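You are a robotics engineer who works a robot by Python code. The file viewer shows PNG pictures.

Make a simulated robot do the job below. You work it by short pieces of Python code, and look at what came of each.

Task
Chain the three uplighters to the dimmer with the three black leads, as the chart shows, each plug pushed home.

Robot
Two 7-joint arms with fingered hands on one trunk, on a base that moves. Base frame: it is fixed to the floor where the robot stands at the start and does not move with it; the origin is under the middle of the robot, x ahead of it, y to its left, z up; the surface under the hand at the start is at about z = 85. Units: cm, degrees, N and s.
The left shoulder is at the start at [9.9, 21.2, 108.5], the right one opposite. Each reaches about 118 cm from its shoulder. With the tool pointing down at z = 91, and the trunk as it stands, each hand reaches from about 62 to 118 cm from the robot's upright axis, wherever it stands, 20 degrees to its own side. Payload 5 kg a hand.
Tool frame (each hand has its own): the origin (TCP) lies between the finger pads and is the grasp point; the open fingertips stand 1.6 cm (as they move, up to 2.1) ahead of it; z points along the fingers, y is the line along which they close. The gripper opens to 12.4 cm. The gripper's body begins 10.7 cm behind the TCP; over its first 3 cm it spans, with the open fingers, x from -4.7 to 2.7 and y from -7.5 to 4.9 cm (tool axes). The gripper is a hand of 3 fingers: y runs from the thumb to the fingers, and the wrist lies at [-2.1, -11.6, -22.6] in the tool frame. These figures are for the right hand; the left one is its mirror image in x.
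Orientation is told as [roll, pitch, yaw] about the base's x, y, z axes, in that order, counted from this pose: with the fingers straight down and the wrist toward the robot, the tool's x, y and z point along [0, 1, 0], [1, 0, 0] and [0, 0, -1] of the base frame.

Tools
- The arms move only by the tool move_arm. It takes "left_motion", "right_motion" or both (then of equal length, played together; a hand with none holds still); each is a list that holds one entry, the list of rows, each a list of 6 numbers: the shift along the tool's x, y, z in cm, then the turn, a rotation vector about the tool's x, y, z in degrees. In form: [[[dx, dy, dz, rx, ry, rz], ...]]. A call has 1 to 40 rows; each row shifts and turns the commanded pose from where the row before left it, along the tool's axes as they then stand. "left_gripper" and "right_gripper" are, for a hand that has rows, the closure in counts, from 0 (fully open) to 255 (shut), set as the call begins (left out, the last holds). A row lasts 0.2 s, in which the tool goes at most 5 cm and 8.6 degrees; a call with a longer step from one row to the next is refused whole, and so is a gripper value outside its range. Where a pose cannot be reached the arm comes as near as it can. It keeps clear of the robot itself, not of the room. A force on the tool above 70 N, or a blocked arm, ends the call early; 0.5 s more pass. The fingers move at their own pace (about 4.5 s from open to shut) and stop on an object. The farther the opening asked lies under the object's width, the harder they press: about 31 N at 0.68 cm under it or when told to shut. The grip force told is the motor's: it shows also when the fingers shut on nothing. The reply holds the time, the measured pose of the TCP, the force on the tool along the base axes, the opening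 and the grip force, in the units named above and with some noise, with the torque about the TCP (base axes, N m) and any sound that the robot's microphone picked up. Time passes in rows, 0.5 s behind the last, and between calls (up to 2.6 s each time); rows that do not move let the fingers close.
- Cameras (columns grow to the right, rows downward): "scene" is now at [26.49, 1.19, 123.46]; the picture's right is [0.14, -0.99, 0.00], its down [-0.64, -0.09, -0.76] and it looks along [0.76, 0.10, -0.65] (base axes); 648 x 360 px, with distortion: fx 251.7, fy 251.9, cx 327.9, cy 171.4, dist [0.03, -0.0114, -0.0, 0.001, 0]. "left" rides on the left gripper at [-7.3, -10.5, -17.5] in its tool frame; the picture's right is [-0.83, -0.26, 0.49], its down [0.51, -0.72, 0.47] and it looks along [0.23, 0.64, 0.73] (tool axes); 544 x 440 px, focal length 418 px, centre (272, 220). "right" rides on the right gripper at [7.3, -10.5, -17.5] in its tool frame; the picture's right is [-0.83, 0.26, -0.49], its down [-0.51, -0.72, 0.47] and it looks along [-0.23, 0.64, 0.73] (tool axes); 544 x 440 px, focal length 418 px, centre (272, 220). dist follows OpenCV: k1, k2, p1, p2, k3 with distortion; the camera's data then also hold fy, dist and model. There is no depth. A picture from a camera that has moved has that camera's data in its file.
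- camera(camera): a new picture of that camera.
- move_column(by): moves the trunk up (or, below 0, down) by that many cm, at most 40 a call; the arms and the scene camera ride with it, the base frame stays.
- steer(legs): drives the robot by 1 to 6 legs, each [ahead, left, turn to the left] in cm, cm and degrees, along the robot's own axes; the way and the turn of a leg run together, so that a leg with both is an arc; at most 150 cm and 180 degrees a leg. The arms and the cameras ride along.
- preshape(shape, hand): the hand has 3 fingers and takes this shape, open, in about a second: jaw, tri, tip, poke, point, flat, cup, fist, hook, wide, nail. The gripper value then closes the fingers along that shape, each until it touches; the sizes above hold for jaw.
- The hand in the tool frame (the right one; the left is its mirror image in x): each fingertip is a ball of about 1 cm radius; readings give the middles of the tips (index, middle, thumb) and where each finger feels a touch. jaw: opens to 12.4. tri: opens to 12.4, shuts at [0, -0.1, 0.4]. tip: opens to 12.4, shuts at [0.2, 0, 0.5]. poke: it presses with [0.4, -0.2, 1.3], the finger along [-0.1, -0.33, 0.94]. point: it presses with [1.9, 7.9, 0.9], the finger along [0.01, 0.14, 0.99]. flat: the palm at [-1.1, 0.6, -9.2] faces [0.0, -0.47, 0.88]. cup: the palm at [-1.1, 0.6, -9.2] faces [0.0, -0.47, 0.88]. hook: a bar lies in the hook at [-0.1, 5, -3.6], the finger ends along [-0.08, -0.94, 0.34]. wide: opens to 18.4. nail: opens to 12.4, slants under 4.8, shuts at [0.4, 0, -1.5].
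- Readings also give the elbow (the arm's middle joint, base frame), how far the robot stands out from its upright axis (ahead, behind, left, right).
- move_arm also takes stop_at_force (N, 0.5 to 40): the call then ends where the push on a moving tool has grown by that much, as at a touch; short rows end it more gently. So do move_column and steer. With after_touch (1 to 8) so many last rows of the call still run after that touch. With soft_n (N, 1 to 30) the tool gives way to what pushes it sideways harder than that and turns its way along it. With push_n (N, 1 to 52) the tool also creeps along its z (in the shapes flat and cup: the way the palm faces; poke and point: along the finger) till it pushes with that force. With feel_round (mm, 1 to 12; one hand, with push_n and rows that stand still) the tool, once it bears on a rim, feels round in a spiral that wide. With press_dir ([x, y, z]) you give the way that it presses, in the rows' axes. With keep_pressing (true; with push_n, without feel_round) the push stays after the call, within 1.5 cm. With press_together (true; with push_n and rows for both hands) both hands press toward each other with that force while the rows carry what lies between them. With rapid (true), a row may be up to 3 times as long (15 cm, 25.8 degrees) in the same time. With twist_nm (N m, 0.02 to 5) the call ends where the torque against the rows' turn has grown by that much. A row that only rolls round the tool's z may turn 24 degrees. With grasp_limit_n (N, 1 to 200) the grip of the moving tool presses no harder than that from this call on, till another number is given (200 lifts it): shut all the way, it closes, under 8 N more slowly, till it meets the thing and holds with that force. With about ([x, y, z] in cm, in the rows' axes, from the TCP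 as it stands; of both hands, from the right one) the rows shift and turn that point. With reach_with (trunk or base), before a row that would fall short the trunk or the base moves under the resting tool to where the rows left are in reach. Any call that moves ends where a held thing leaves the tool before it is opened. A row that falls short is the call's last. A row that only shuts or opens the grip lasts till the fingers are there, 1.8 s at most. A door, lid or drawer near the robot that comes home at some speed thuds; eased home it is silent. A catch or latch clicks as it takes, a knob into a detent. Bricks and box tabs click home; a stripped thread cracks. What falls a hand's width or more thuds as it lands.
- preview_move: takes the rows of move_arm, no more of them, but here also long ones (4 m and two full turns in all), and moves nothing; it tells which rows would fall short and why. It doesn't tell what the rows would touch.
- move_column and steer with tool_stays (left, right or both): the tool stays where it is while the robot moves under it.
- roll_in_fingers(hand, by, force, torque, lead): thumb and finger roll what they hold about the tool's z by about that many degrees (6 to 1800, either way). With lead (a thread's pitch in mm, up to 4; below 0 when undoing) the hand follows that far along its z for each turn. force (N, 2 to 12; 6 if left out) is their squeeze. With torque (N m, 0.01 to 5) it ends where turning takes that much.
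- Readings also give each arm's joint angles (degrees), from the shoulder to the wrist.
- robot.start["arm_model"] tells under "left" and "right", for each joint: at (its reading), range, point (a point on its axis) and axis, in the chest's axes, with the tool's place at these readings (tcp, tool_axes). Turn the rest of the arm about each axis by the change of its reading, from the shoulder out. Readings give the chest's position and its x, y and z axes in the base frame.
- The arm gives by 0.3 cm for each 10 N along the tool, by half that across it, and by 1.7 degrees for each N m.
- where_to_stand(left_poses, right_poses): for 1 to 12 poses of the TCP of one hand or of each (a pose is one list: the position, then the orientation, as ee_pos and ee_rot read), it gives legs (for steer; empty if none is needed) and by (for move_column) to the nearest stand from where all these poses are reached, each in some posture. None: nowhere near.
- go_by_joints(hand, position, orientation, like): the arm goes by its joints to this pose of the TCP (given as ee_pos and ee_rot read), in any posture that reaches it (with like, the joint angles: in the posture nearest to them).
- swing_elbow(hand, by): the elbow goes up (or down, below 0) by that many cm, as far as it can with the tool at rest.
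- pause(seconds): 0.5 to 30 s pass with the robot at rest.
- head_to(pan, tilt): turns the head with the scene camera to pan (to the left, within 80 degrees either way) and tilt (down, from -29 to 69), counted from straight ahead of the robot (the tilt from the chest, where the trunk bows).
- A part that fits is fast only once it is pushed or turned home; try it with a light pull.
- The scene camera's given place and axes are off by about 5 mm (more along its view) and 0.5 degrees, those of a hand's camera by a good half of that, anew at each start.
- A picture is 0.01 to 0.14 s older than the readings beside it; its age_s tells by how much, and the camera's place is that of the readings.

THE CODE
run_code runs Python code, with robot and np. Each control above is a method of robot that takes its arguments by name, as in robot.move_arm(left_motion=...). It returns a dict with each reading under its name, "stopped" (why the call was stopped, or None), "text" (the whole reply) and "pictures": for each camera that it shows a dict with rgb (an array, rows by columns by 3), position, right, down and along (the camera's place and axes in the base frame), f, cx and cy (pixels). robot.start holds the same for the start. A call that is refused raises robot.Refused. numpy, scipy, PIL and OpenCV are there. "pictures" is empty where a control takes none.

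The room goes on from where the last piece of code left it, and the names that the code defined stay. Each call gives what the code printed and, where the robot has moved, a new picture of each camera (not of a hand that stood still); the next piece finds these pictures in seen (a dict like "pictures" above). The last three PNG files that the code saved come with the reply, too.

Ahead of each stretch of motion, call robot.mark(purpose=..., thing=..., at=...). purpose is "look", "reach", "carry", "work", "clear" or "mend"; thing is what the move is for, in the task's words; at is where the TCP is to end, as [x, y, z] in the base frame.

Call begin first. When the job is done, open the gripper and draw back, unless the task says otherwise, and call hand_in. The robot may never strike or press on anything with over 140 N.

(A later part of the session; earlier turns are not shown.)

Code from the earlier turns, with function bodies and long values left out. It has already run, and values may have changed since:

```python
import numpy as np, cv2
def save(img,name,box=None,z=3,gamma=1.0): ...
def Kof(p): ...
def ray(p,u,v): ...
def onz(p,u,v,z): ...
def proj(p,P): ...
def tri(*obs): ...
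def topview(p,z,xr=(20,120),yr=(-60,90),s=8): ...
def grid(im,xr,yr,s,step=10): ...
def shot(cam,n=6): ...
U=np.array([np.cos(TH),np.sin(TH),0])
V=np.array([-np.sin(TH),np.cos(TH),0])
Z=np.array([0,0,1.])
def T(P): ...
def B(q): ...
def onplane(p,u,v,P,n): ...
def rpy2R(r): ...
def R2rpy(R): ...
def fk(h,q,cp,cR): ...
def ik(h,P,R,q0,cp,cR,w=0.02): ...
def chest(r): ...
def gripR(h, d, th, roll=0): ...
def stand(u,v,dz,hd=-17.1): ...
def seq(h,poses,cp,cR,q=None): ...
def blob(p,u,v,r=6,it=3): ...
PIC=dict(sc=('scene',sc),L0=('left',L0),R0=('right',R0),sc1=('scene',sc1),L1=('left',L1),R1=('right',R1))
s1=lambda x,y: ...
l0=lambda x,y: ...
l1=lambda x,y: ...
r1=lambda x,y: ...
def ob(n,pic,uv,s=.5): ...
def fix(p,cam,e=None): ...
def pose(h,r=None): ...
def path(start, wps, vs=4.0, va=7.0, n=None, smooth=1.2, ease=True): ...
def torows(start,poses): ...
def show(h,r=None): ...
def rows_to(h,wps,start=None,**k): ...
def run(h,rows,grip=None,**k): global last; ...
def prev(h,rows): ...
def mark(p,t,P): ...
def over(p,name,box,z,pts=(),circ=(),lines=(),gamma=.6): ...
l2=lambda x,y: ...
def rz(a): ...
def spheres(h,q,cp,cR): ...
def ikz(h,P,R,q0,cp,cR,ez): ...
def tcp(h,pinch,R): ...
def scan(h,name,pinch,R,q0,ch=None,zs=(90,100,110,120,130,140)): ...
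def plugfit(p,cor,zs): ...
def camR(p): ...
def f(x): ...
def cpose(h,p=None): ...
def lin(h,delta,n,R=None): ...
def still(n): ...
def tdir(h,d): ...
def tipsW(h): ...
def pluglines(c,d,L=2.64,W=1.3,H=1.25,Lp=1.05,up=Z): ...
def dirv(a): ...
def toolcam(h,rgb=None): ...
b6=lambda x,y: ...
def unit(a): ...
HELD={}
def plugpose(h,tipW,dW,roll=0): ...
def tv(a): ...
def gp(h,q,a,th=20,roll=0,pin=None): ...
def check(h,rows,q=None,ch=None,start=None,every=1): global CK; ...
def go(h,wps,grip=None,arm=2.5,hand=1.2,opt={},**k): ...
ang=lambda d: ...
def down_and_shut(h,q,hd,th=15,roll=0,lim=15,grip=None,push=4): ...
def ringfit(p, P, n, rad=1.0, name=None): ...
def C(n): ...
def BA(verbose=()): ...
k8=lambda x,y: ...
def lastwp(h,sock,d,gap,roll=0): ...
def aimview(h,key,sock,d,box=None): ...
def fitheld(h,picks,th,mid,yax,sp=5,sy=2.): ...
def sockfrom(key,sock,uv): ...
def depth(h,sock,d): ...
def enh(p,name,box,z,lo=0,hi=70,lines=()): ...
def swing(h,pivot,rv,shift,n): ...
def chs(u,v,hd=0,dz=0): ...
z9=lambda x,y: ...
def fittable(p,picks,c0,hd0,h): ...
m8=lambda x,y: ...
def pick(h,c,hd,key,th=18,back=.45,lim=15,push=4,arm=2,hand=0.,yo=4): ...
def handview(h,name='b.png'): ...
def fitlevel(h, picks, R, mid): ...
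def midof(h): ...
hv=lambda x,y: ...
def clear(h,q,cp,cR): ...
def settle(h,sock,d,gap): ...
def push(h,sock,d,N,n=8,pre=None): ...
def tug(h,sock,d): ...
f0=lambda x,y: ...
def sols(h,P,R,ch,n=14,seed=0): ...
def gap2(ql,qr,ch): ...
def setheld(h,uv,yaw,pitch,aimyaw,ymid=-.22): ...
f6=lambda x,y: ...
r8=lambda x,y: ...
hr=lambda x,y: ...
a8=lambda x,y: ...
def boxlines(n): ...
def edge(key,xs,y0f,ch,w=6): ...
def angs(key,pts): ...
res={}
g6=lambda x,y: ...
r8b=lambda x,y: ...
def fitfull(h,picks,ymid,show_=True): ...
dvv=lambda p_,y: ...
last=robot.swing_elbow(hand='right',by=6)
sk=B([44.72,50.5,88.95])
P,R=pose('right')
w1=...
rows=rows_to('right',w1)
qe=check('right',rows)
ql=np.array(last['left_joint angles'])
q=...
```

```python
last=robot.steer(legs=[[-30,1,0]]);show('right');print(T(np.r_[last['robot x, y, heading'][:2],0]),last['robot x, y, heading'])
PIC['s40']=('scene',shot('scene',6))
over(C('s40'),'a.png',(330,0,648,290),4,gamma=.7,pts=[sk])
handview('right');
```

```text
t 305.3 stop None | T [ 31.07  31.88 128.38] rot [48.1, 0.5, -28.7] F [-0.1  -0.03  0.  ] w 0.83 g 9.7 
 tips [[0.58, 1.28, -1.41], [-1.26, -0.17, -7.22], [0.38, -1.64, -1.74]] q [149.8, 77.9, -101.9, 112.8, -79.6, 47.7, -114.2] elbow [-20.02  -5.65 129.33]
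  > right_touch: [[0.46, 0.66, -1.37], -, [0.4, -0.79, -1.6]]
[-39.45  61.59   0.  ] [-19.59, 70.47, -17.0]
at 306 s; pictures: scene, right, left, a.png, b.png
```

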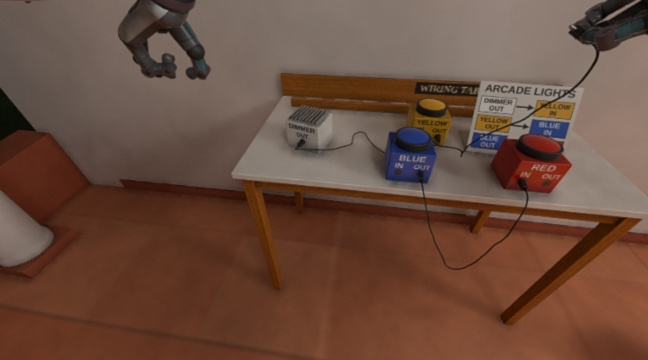

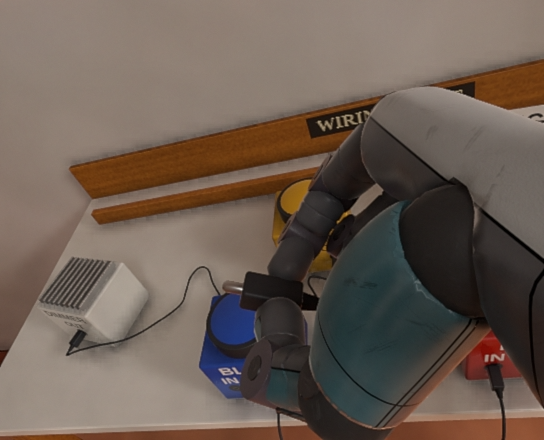

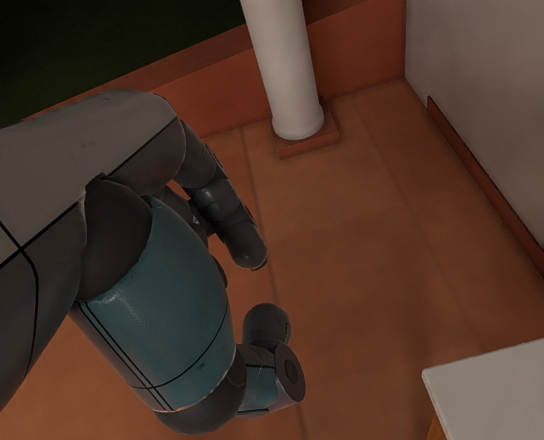

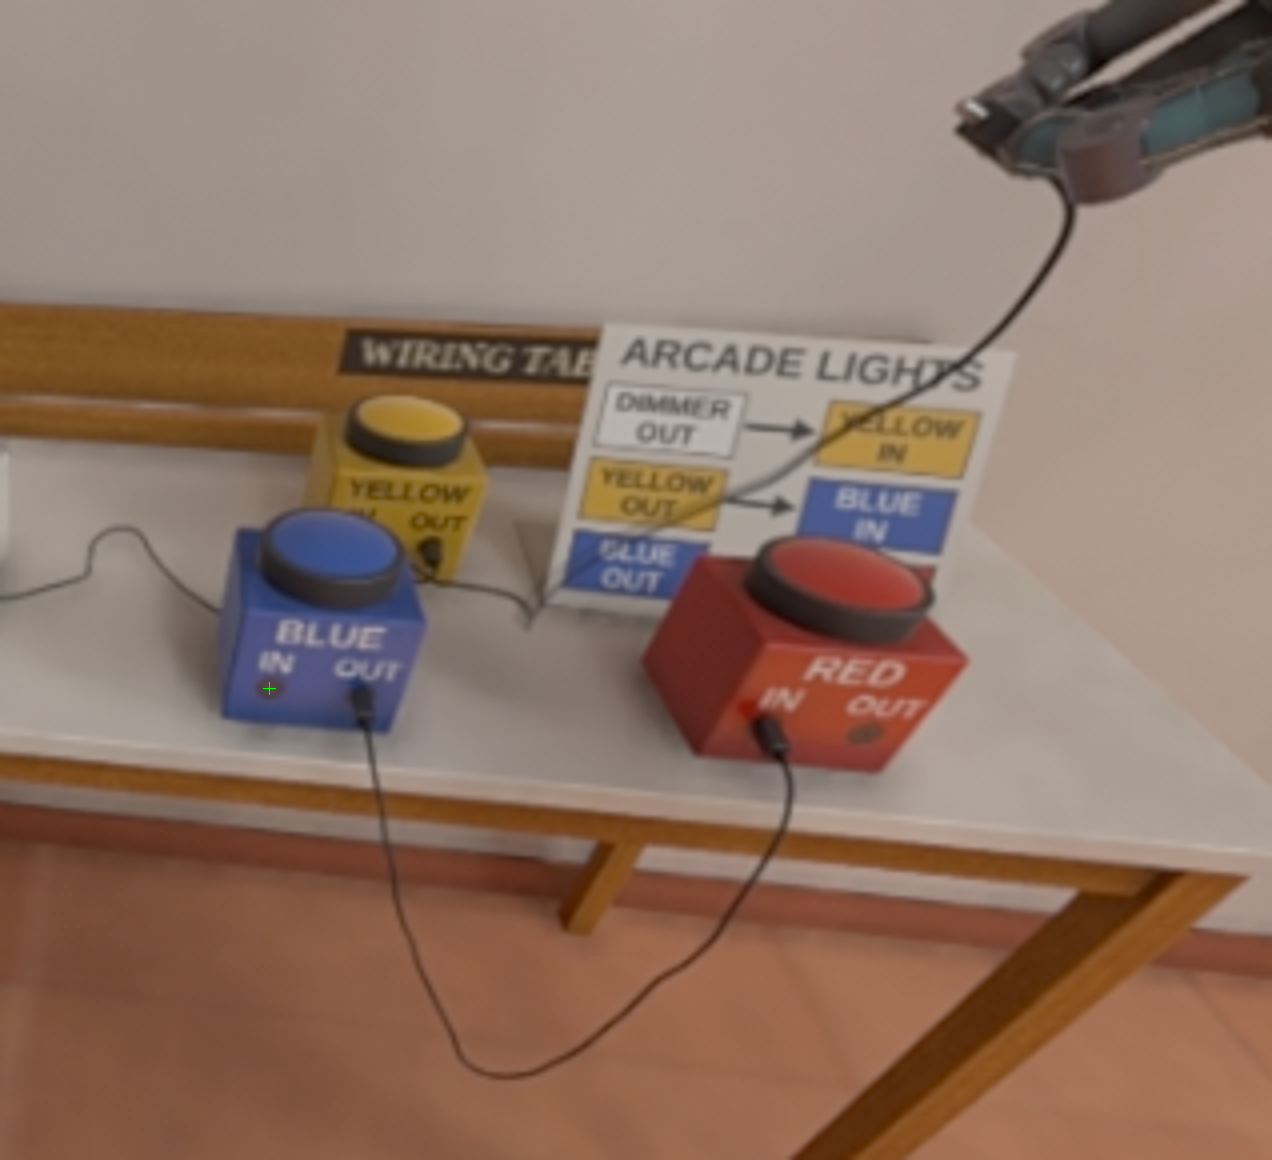

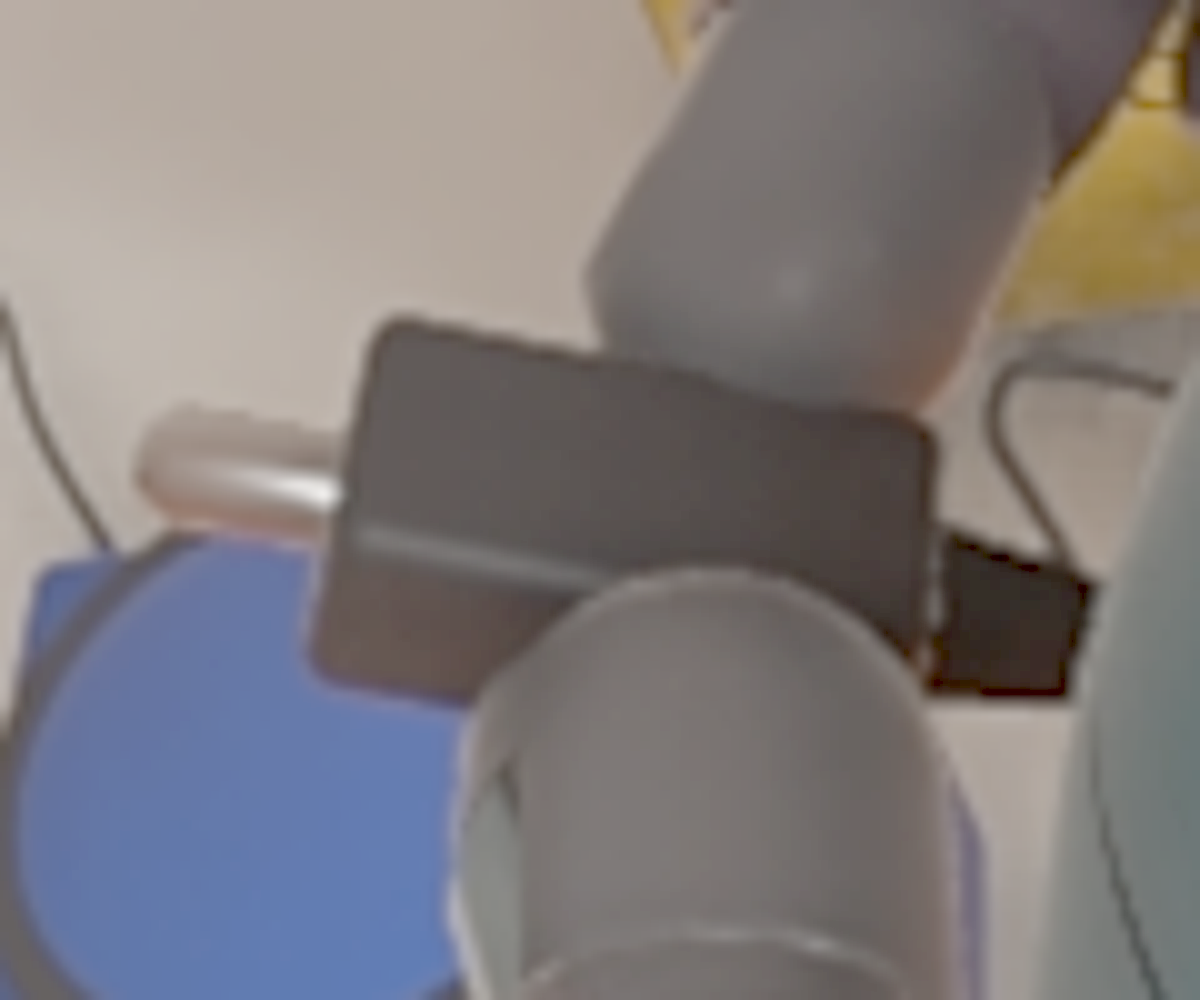

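```python
setheld('right',hr(133,458),-7,21,-6.5,ymid=-.1)
w2=[gp('right',[23,32,116],68,38),gp('right',[21,36,101],52,27),gp('right',[27,47,92],22,21),lastwp('right',sk+Z*.5,U,7)+(3,),lastwp('right',sk,U,2.3)+(2,)]
go('right',w2)
aimview('right','r_b1',sk,U,box=(139,215,329,345))
handview('right','c.png');
```

```text
tip [ 2.89 -0.44  0.03] [ 2.89 -0.42  0.04]
check 22 (12.4, 'w7', 'blue', 21) (4.3, 'hand5', 'blue', 21) err 0.03 [ 116.   24. -105.   93. -119.  107.   -7.] [ 13.  24. 120.]
t 310.9 stop None | T [39.83 50.46 87.96] rot [21.0, 0.1, -113.6] F [ 0.3   0.72 -1.2 ] w 0.74 g 9.7 
 tips [[0.67, 1.31, -1.44], [-1.34, -0.32, -7.18], [0.31, -1.61, -1.59]] q [121.4, 21.7, -112.7, 92.8, -113.0, 101.9, -4.2] elbow [ 13.82  25.95 124.32]
  > right_touch: [[0.53, 0.62, -1.28], -, [0.49, -0.8, -1.6]]
  > right joints allow a turn about the tool's z of: [200.0, -100.0]
tip-socket (along,left,up): cam [-2.16 -0.04  0.06] read [-2.15  0.08  0.01] dir [ 1. -0.  0.]
at 311 s; pictures: scene, right, b.png, a.png, c.png
```

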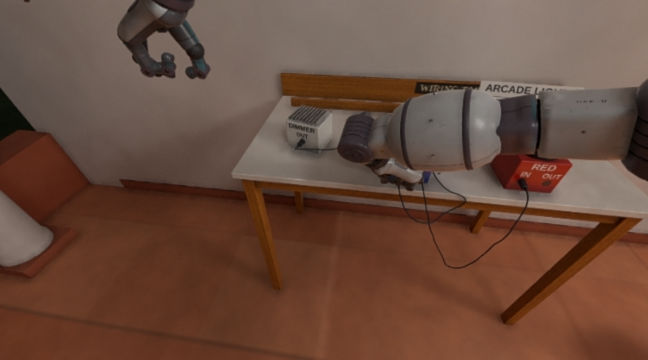

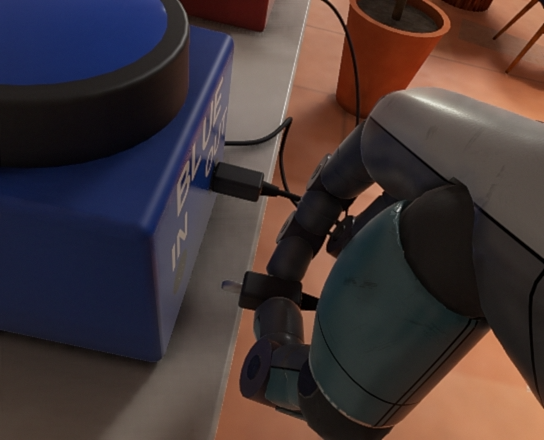

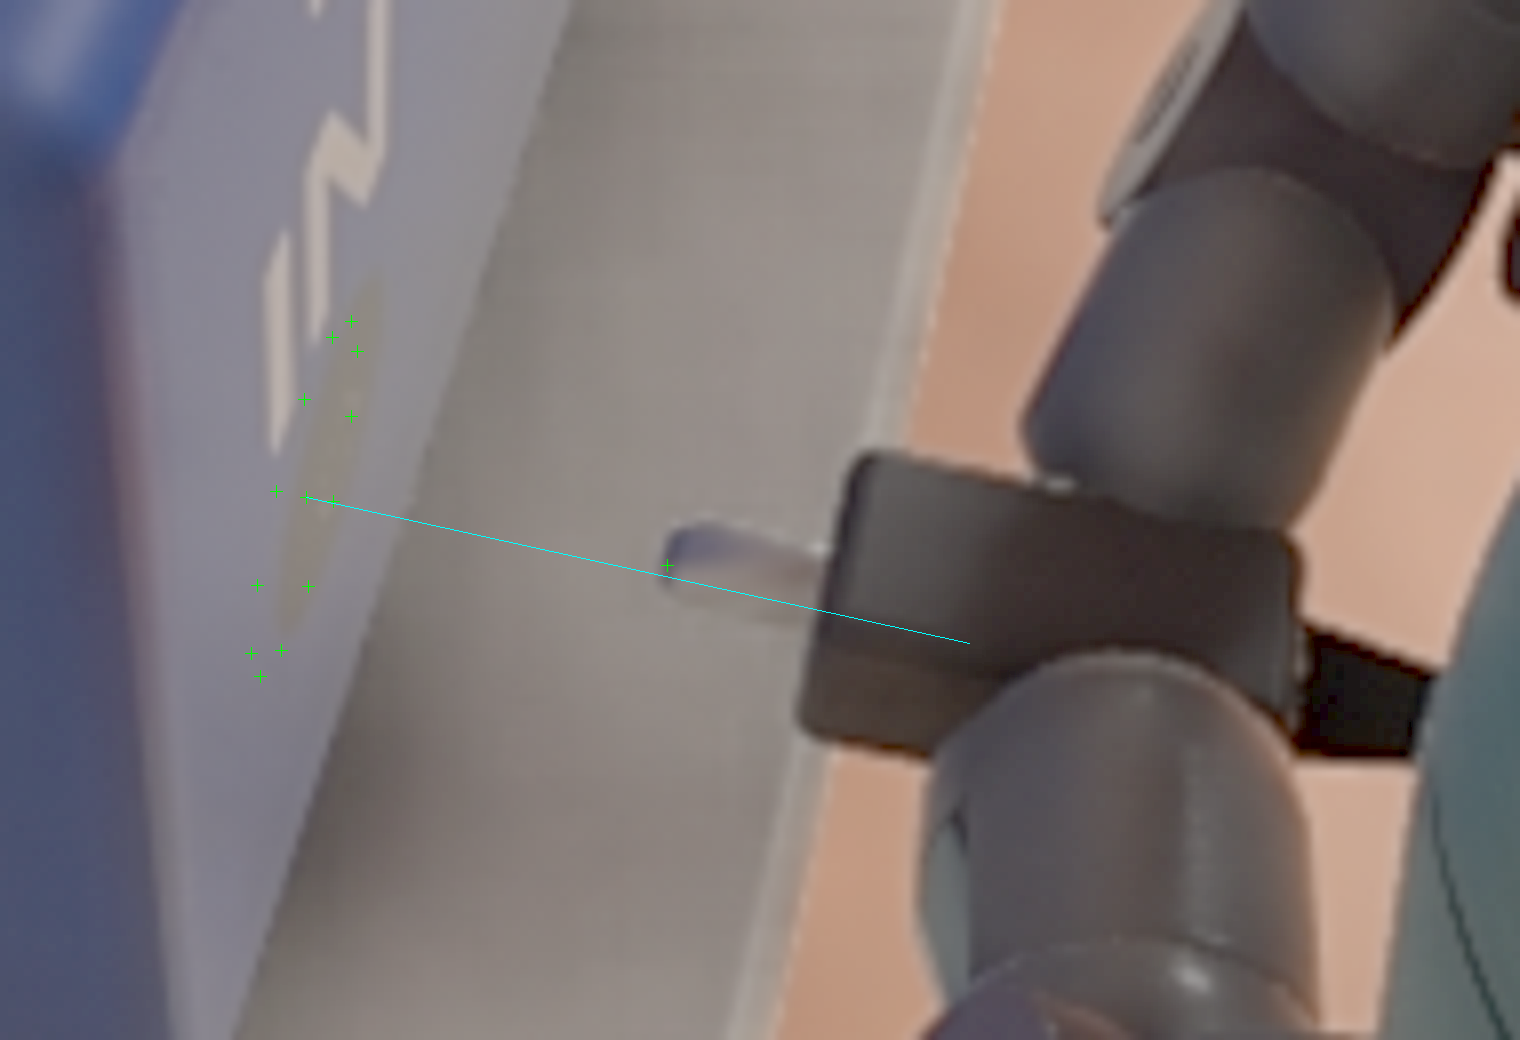

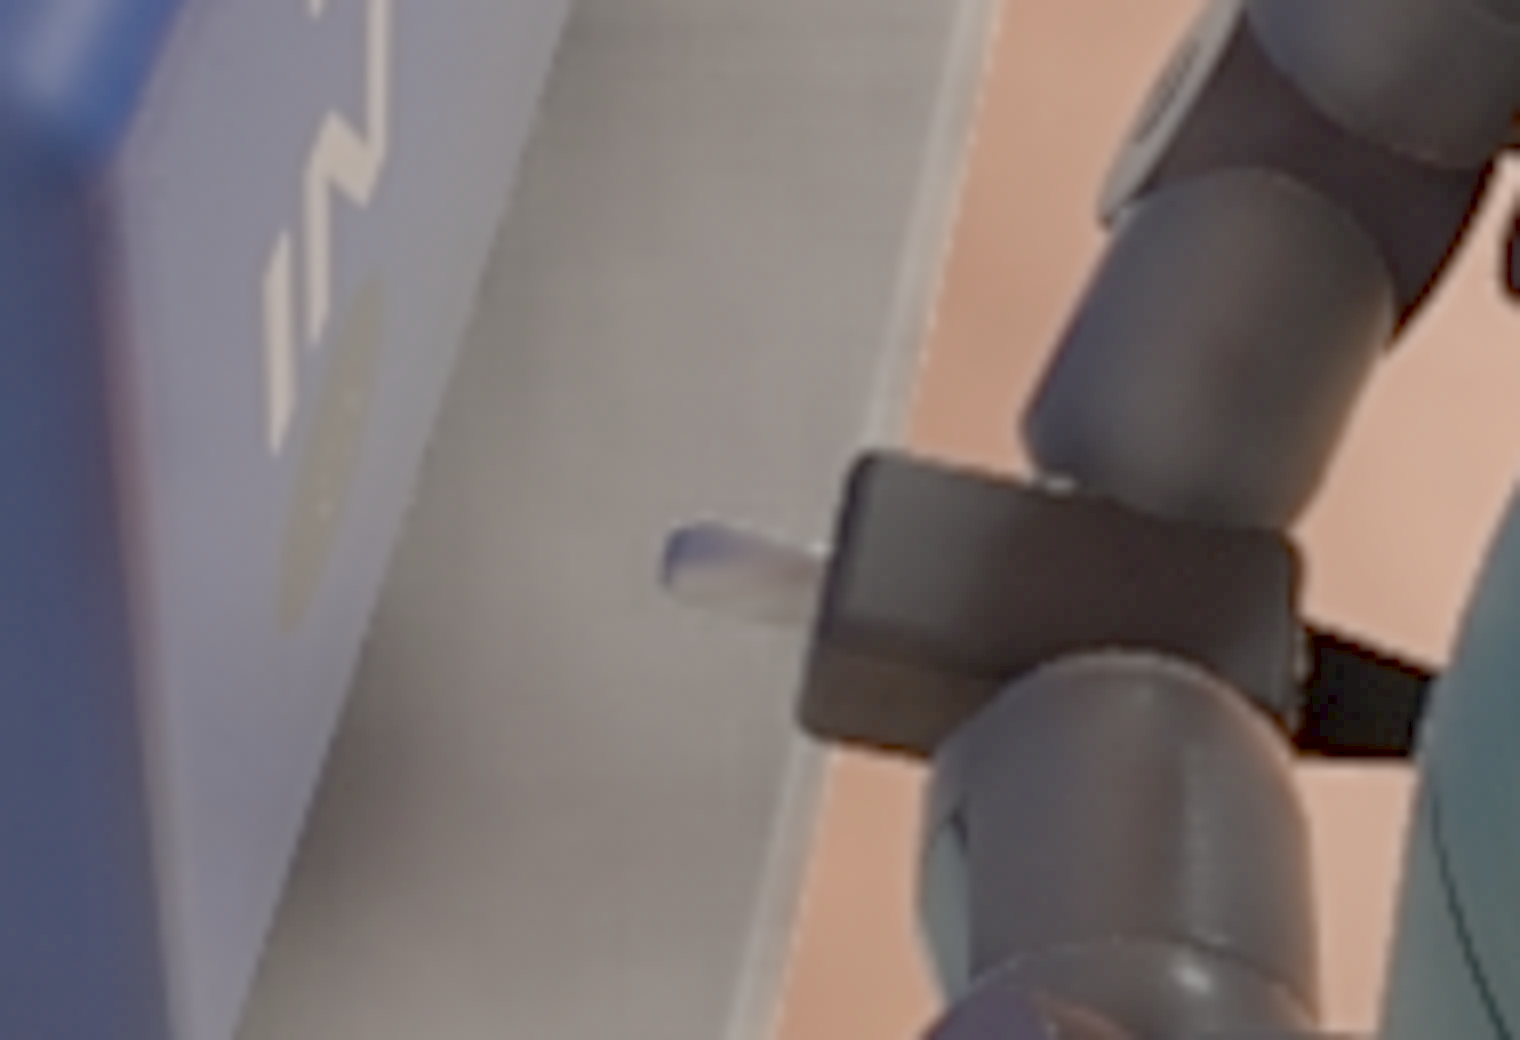

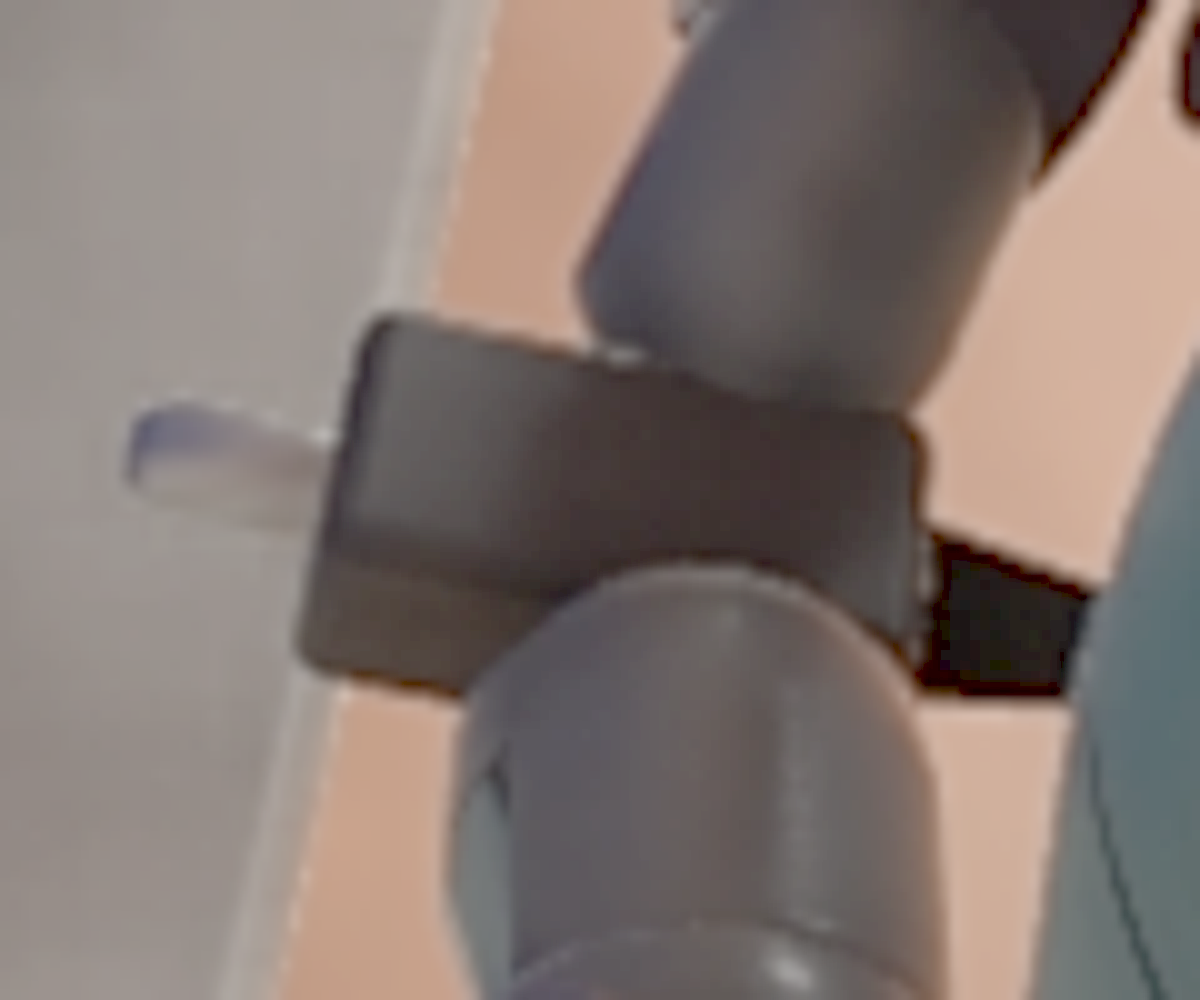

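```python
t4,d4=fitfull('right',{'tip':hr(122,458),(1,1,1):hr(378,310),(-1,1,1):hr(932,420),(1,-1,-1):hr(292,665),(1,-1,1):hr(322,530)},-.1)
pc=C('r_b1');sp=(139+331/8,215+451/8);s2=onz(pc,*sp,88.95);print('socket',T(s2))
res['r_b1']=[angs('r_b1',edge('r_b1',range(196,218),lambda x:26+(x-192)*.21,2)),angs('r_b1',edge('r_b1',range(90,140),lambda x:331+x*.2,2)),angs('r_b1',[sp])]
res['r_rin3']=[angs('r_rin3',edge('r_rin3',range(266,276),lambda x:35+(x-266)*.27,0)),angs('r_rin3',edge('r_rin3',range(140,190),lambda x:330+x*.207,0)),angs('r_rin3',[hr(238,405)])]
for k in('r_rin2','r_rin3','r_b1'):
    v=res[k];a,b,c=np.radians([x[0] for x in v])
    q1=np.array([-6.35,96.1]);q2=np.array([6.35,85.4])
    s=np.linalg.solve(np.array([[np.cos(a),-np.cos(b)],[np.sin(a),-np.sin(b)]]),q2-q1);cam=q1+s[0]*np.array([np.cos(a),np.sin(a)])
    print(k,np.round(v,2).tolist(),cam,T(C(k)['position']),'range',(cam-[3.3,88.95])@[np.cos(c),np.sin(c)],'perp',(cam-[3.3,88.95])@[-np.sin(c),np.cos(c)])
P_,R_=cpose('right',PIC['r_b1'][1])
tt=onplane(toolcam('right'),*hr(122,458),[0,0,-.12],np.array([0,0,1.]))
for t in(t4,tt):d=T(P_+R_@t-pc['position']);print(t,T(P_+R_@t),np.hypot(d[1],d[2]))
tr,dr=fitfull('right',{(1,1,1):hr(420,256),(-1,1,1):hr(965,400),(1,-1,-1):hr(316,605),(1,-1,1):hr(350,500)},-.02)
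P_,R_=cpose('right',PIC['r_rin3'][1]);d=T(P_+R_@tr-C('r_rin3')['position']);print('rin3',T(P_+R_@tr),np.hypot(d[1],d[2]))
```

```text
centre [ 0.84 -0.21 -0.98] pitch,yaw,roll [22.36 -6.97  2.25] sd [1.62 1.07 1.91] tip [ 2.98 -0.49 -0.1 ] [ 0.3 -1.7 -0.6  0.  -1.6  0.1  1.5  1.   0.6  0.3 -0.9]
socket [44.67 50.16 88.95]
r_rin2 [[26.3, 0.01], [71.31, 0.02], [59.28, 0.0]] [ 13.25 105.79] [ 45.18  25.64 105.73] range 19.55377173012742 perp 0.05090371208520455
r_rin3 [[26.69, 0.01], [71.21, 0.03], [59.09, 0.0]] [ 13.36 106.01] [ 45.47  25.62 105.92] range 19.80742791677609 perp 0.12824574250931542
r_b1 [[27.73, 0.02], [71.45, 0.02], [59.49, 0.0]] [ 13.43 106.5 ] [ 41.56  60.45 106.41] range 20.26093773696008 perp 0.17941835821006738
[ 2.98 -0.49 -0.1 ] [42.61 50.52 89.17] 19.897722073456837
[ 2.98 -0.55 -0.12] [42.6  50.59 89.19] 19.848682175270024
centre [ 0.88 -0.1  -1.25] pitch,yaw,roll [18.76 -5.33 -5.77] sd [1.68 1.17 1.89] tip [ 3.08 -0.31 -0.5 ] [-0.8  0.3 -0.6  0.3  0.7 -0.5  0.7 -0.3 -0.6]
rin3 [45.79 15.5  89.09] 19.64722839470773
at 311 s; pictures: none, as the robot has not moved
```

```python
HELD['right']['tip']=t4;HELD['right']['d']=d4;sk=B([44.67,50.24,89.0])
mark('work','third black lead',pose('right')[0]+U*3-V*.32-Z*.15)
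run('right',lin('right',U*1.0-V*.32-Z*.15,1)+lin('right',U*.8,1))
e=push('right',sk,U,7,7)
PIC['r_b2']=('right',handview('right'))
```

```text
t 311.9 stop None | T [41.56 50.33 87.72] rot [21.0, 0.1, -113.5] F [-0.22  0.04  1.1 ] w 0.75 g 9.8 
 tips [[0.67, 1.31, -1.44], [-1.34, -0.32, -7.18], [0.31, -1.61, -1.59]] q [121.2, 21.1, -112.7, 89.8, -113.4, 100.9, -6.3] elbow [ 13.71  26.41 124.25]
  > right_touch: [[0.45, 0.61, -1.34], -, [0.51, -0.86, -1.6]]
  > right joints allow a turn about the tool's z of: [200.0, -160.0]
t 313.8 stop None | T [42.14 50.22 87.97] rot [21.2, 0.2, -113.5] F [-4.23  1.52  0.1 ] w 0.71 g 21.7 
 tips [[0.81, 1.32, -1.36], [-1.22, -0.38, -7.11], [0.42, -1.51, -1.67]] q [121.1, 20.9, -112.7, 88.8, -113.6, 100.5, -6.9] elbow [ 14.02  26.23 124.46]
  > left_mean force: [0.05, 0.04, -0.17]
  > right_mean force: [-2.09, 0.9, -0.15]
  > right_touch: [[0.54, 0.63, -1.21], -, [0.71, -0.85, -1.21]]
  > right joints allow a turn about the tool's z of: [200.0, -160.0]
   tip-socket [ 0.38 -0.08  0.16] [0.25 0.15 0.14] meanF [-2.26  0.25 -0.15]
   torque [ 0.03 -0.05  0.01]
at 314 s; pictures: scene, right, b.png
```

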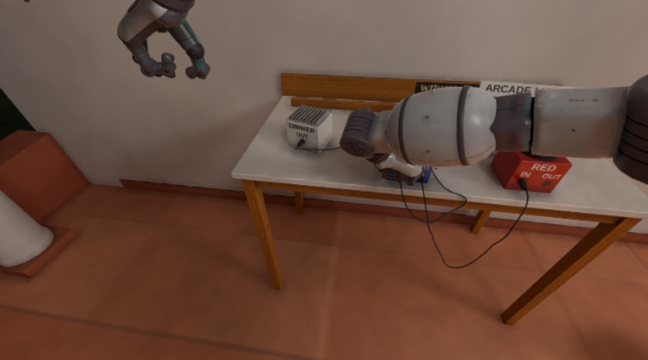

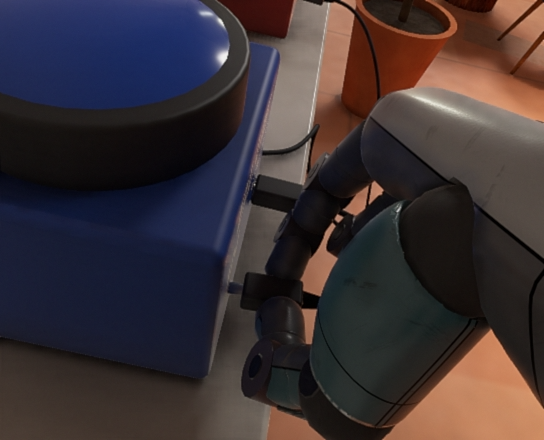

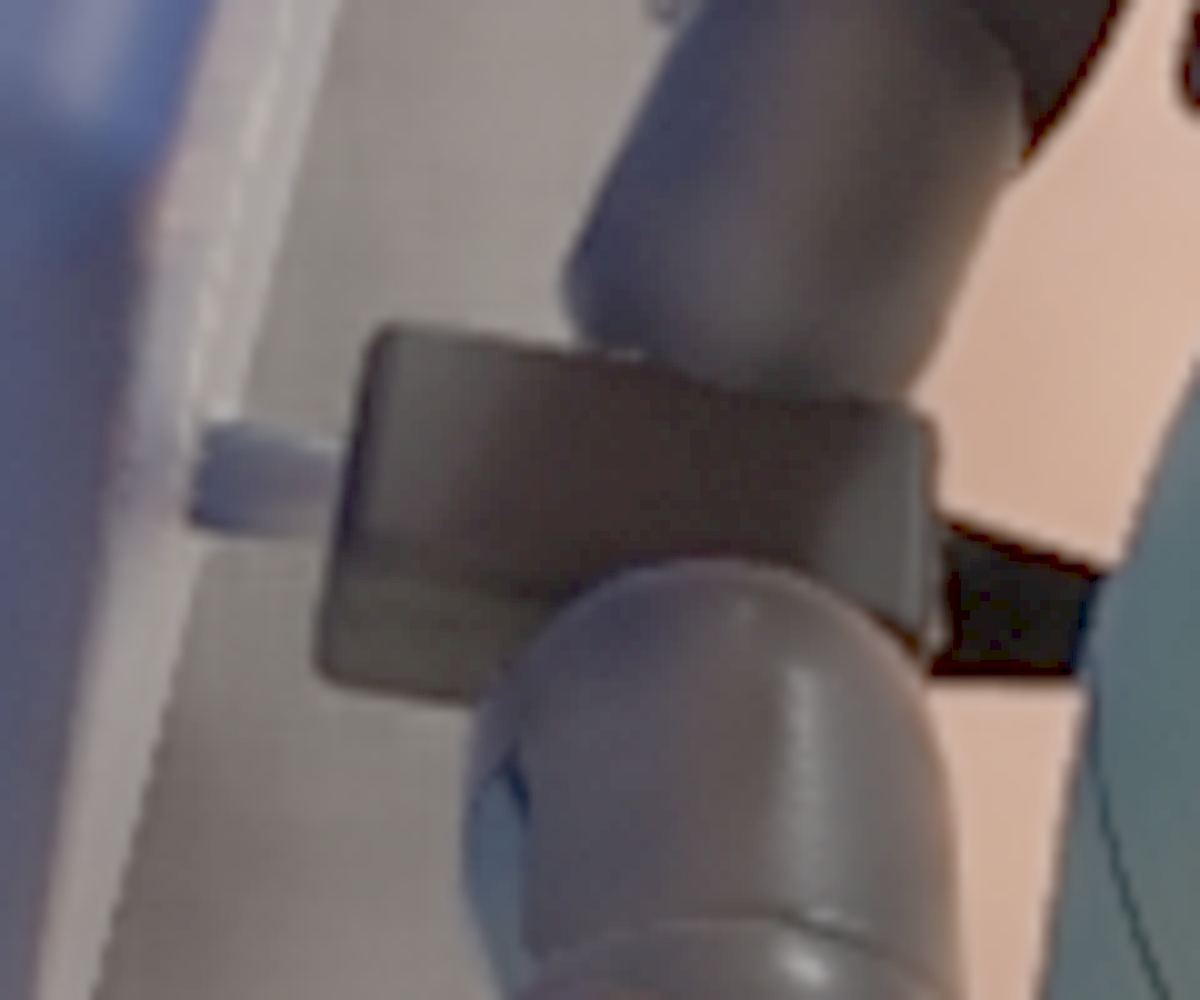

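```python
e=push('right',sk,U,15,11,pre=V*.08-Z*.03)
PIC['r_b3']=('right',handview('right'))
```

```text
t 316.6 stop None | T [42.89 50.37 87.86] rot [21.3, 0.2, -113.5] F [-10.57  -0.01   0.2 ] w 0.72 g 22.1 
 tips [[0.7, 1.41, -1.39], [-1.22, -0.38, -7.11], [0.35, -1.49, -1.74]] q [120.9, 20.3, -112.7, 87.3, -113.7, 100.1, -7.8] elbow [ 14.35  26.67 124.02]
  > left_mean force: [-0.06, 0.05, 0.0]
  > right_mean force: [-9.95, 2.12, 0.01]
  > right_touch: [[0.42, 0.64, -1.14], -, [0.2, -0.73, -1.23]]
  > right joints allow a turn about the tool's z of: [200.0, -160.0]
  > heard: snap
   tip-socket [ 1.13  0.05 -0.02] [1.   0.3  0.04] meanF [-10.13  -0.9    0.01]
   torque [ 0.04 -0.17 -0.03]
at 317 s; pictures: scene, right, b.png
```

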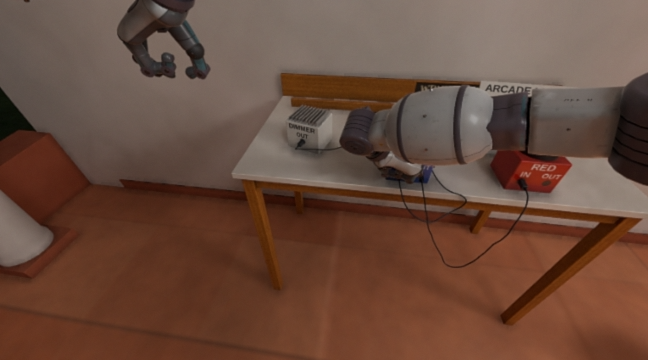

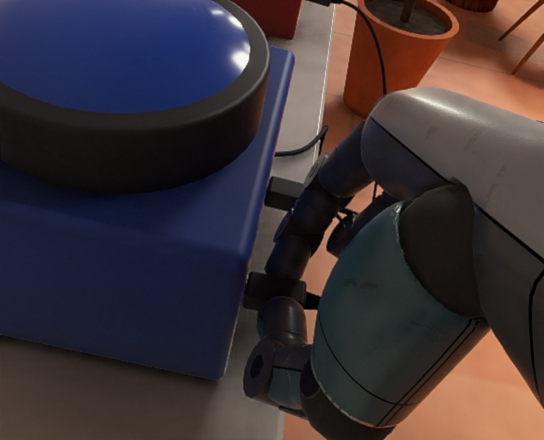

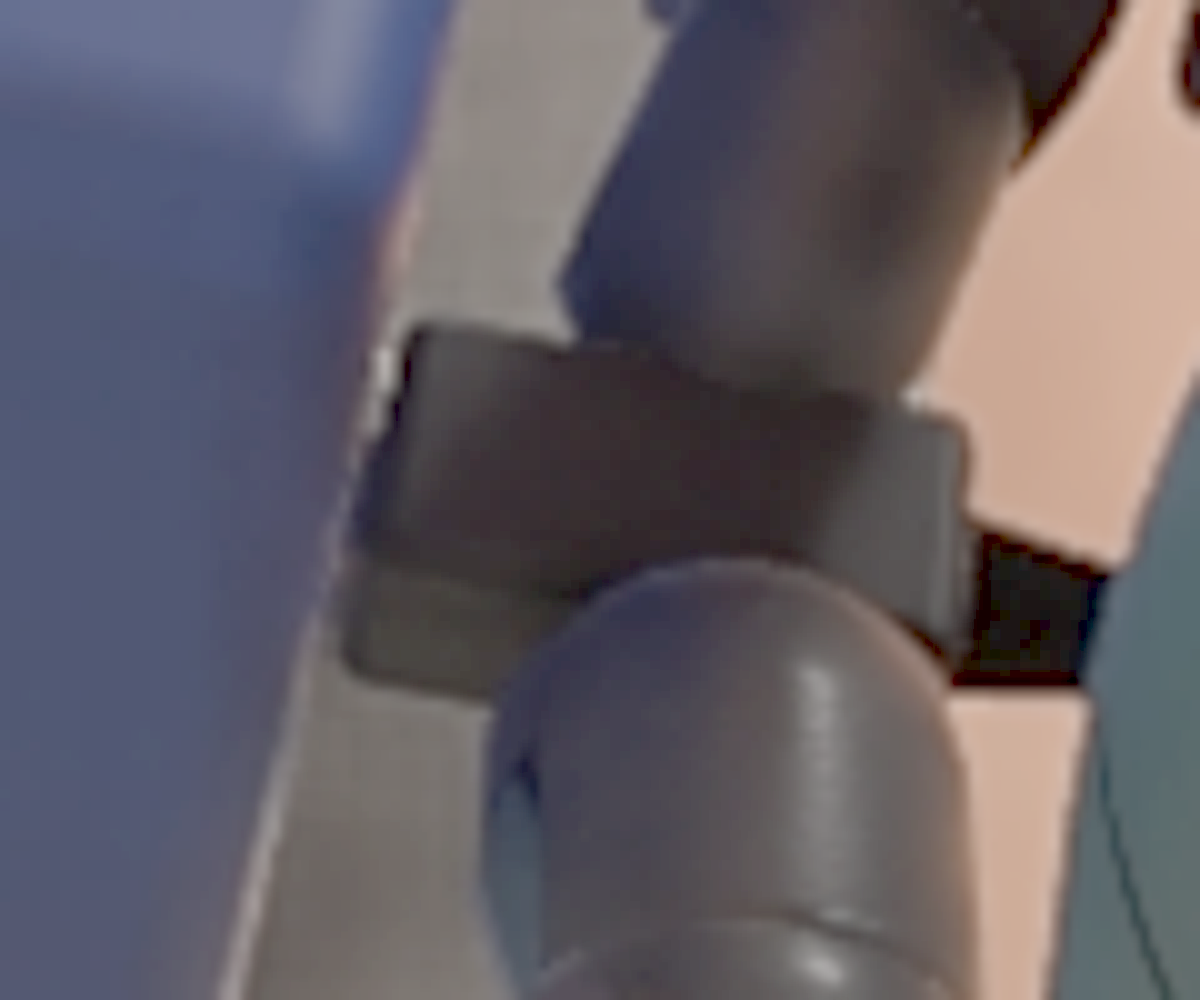

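```python
over(C('r_b2'),'a.png',(235,160,325,225),12,gamma=.45)
over(C('r_b3'),'b.png',(225,160,325,320),8,gamma=.45)
over(C('r_b1'),'c.png',(195,150,285,215),12,gamma=.45)
pc=C('r_b3');print(T(onz(pc,*hr(972,422),89.57)),T(onz(pc,*hr(345,490),89)))
```

```text
[41.93 49.51 89.57] [44.75 50.26 89.  ]
at 317 s; pictures: a.png, b.png, c.png
```

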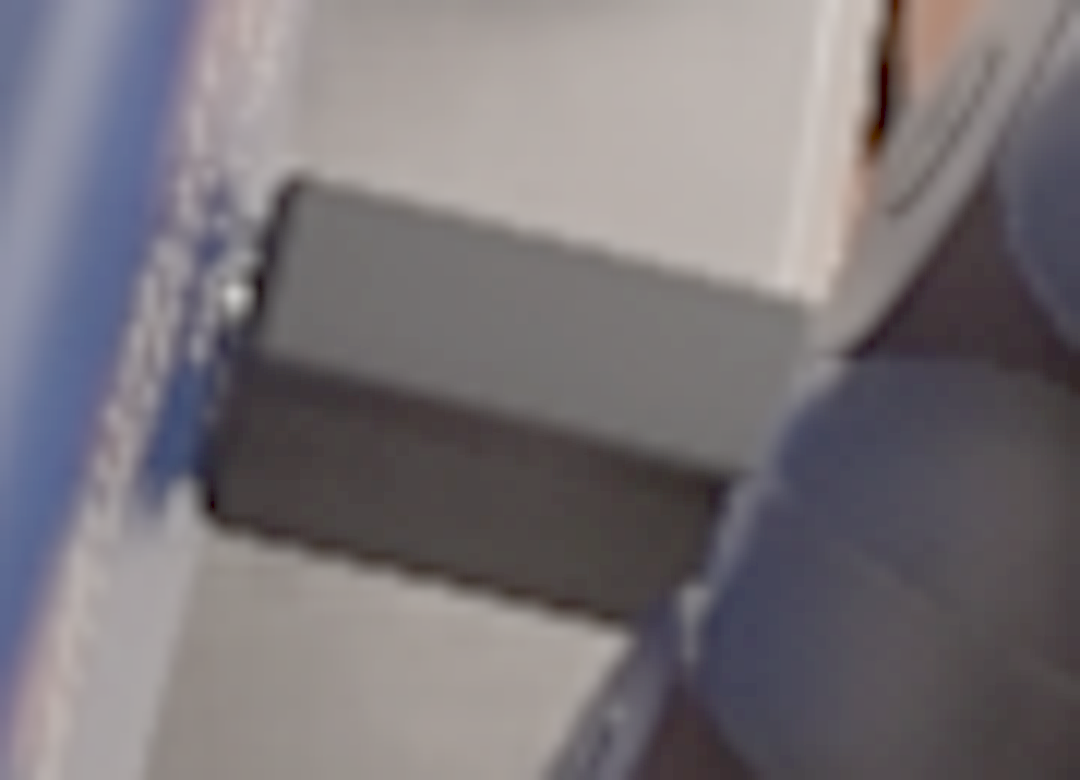

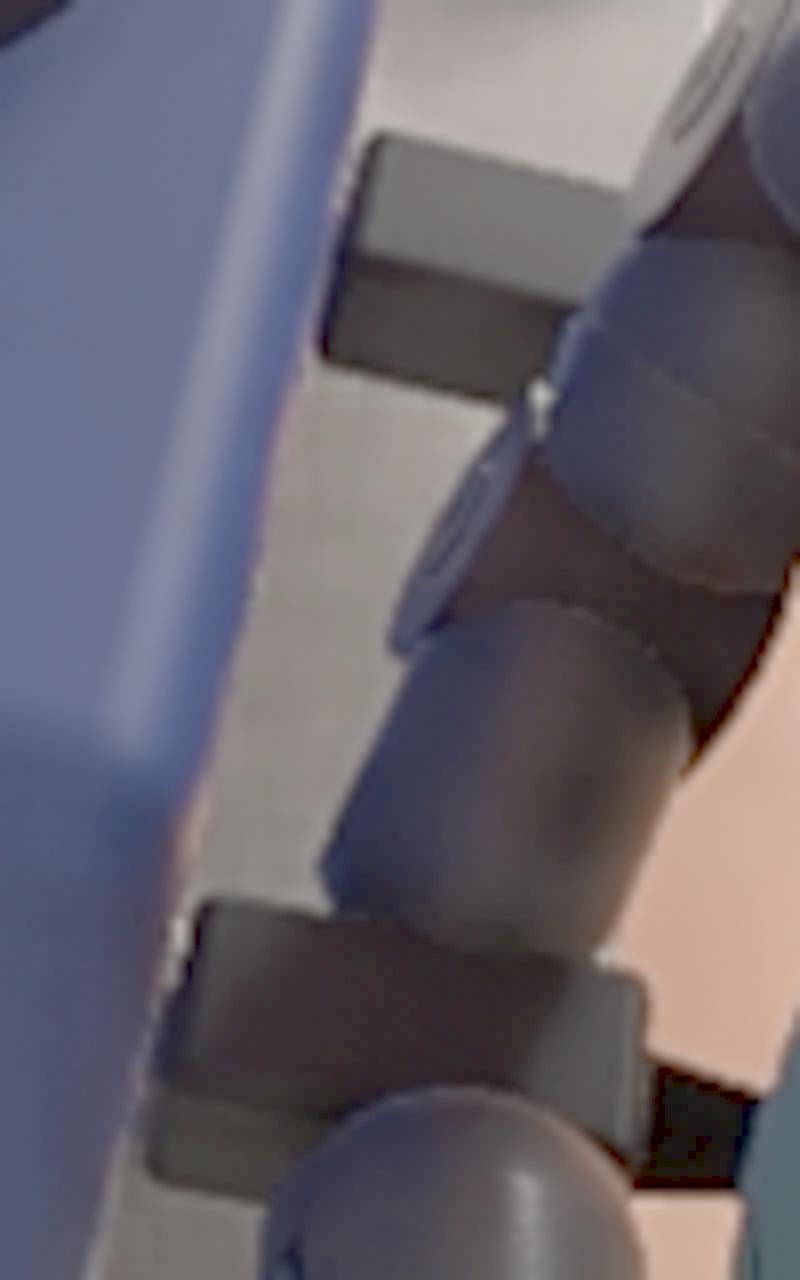

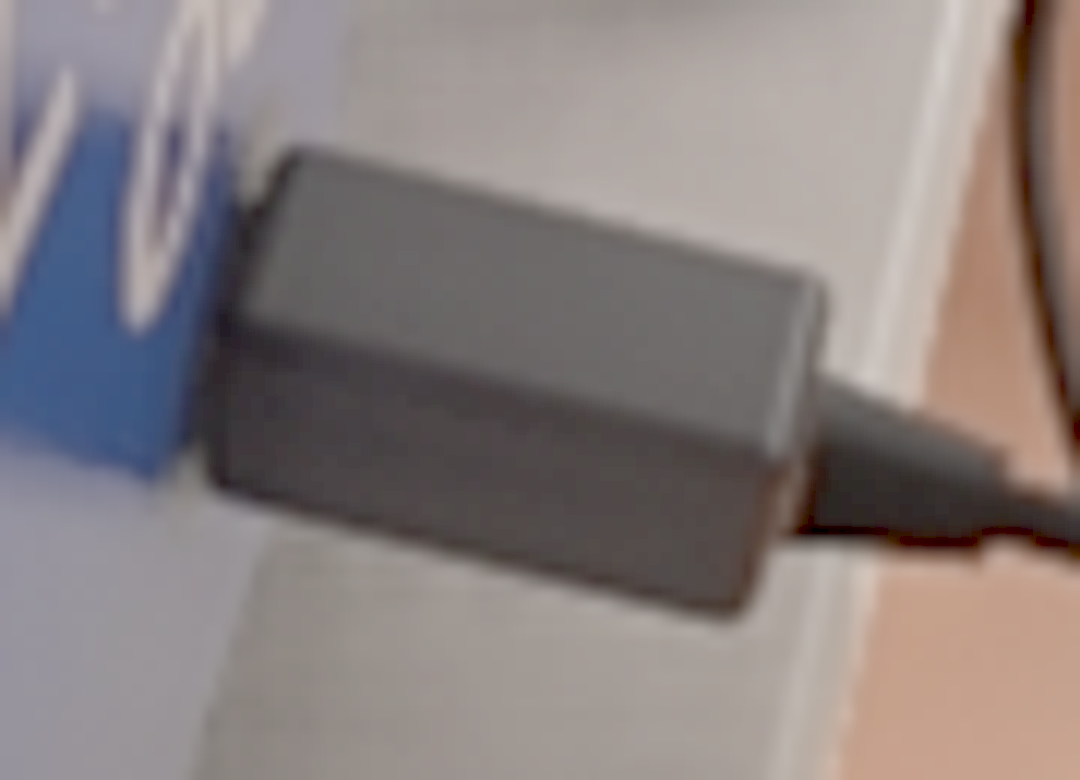

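```python
e,F=tug('right',sk,U);print(e,F)
PIC['r_b4']=('right',handview('right'))
```

```text
t 318.4 stop None | T [42.86 50.36 87.68] rot [21.2, 0.2, -113.5] F [5.4  1.14 0.2 ] w 0.66 g 22.0 
 tips [[0.56, 1.15, -1.31], [-1.22, -0.38, -7.11], [0.52, -1.57, -1.67]] q [121.0, 20.5, -112.6, 87.9, -113.6, 100.3, -7.6] elbow [ 13.89  26.42 123.87]
  > left_mean force: [-0.29, 0.24, -0.25]
  > right_mean force: [3.45, 0.18, -0.05]
  > right_touch: [[0.35, 0.5, -1.13], -, [0.32, -0.92, -1.1]]
  > right joints allow a turn about the tool's z of: [200.0, -160.0]
   tip-socket [0.81 0.25 0.08] [ 0.97  0.29 -0.15] meanF [ 3.24  1.19 -0.05]
[ 0.89  0.27 -0.04] 3.2445586425124247
at 318 s; pictures: scene, b.png
```

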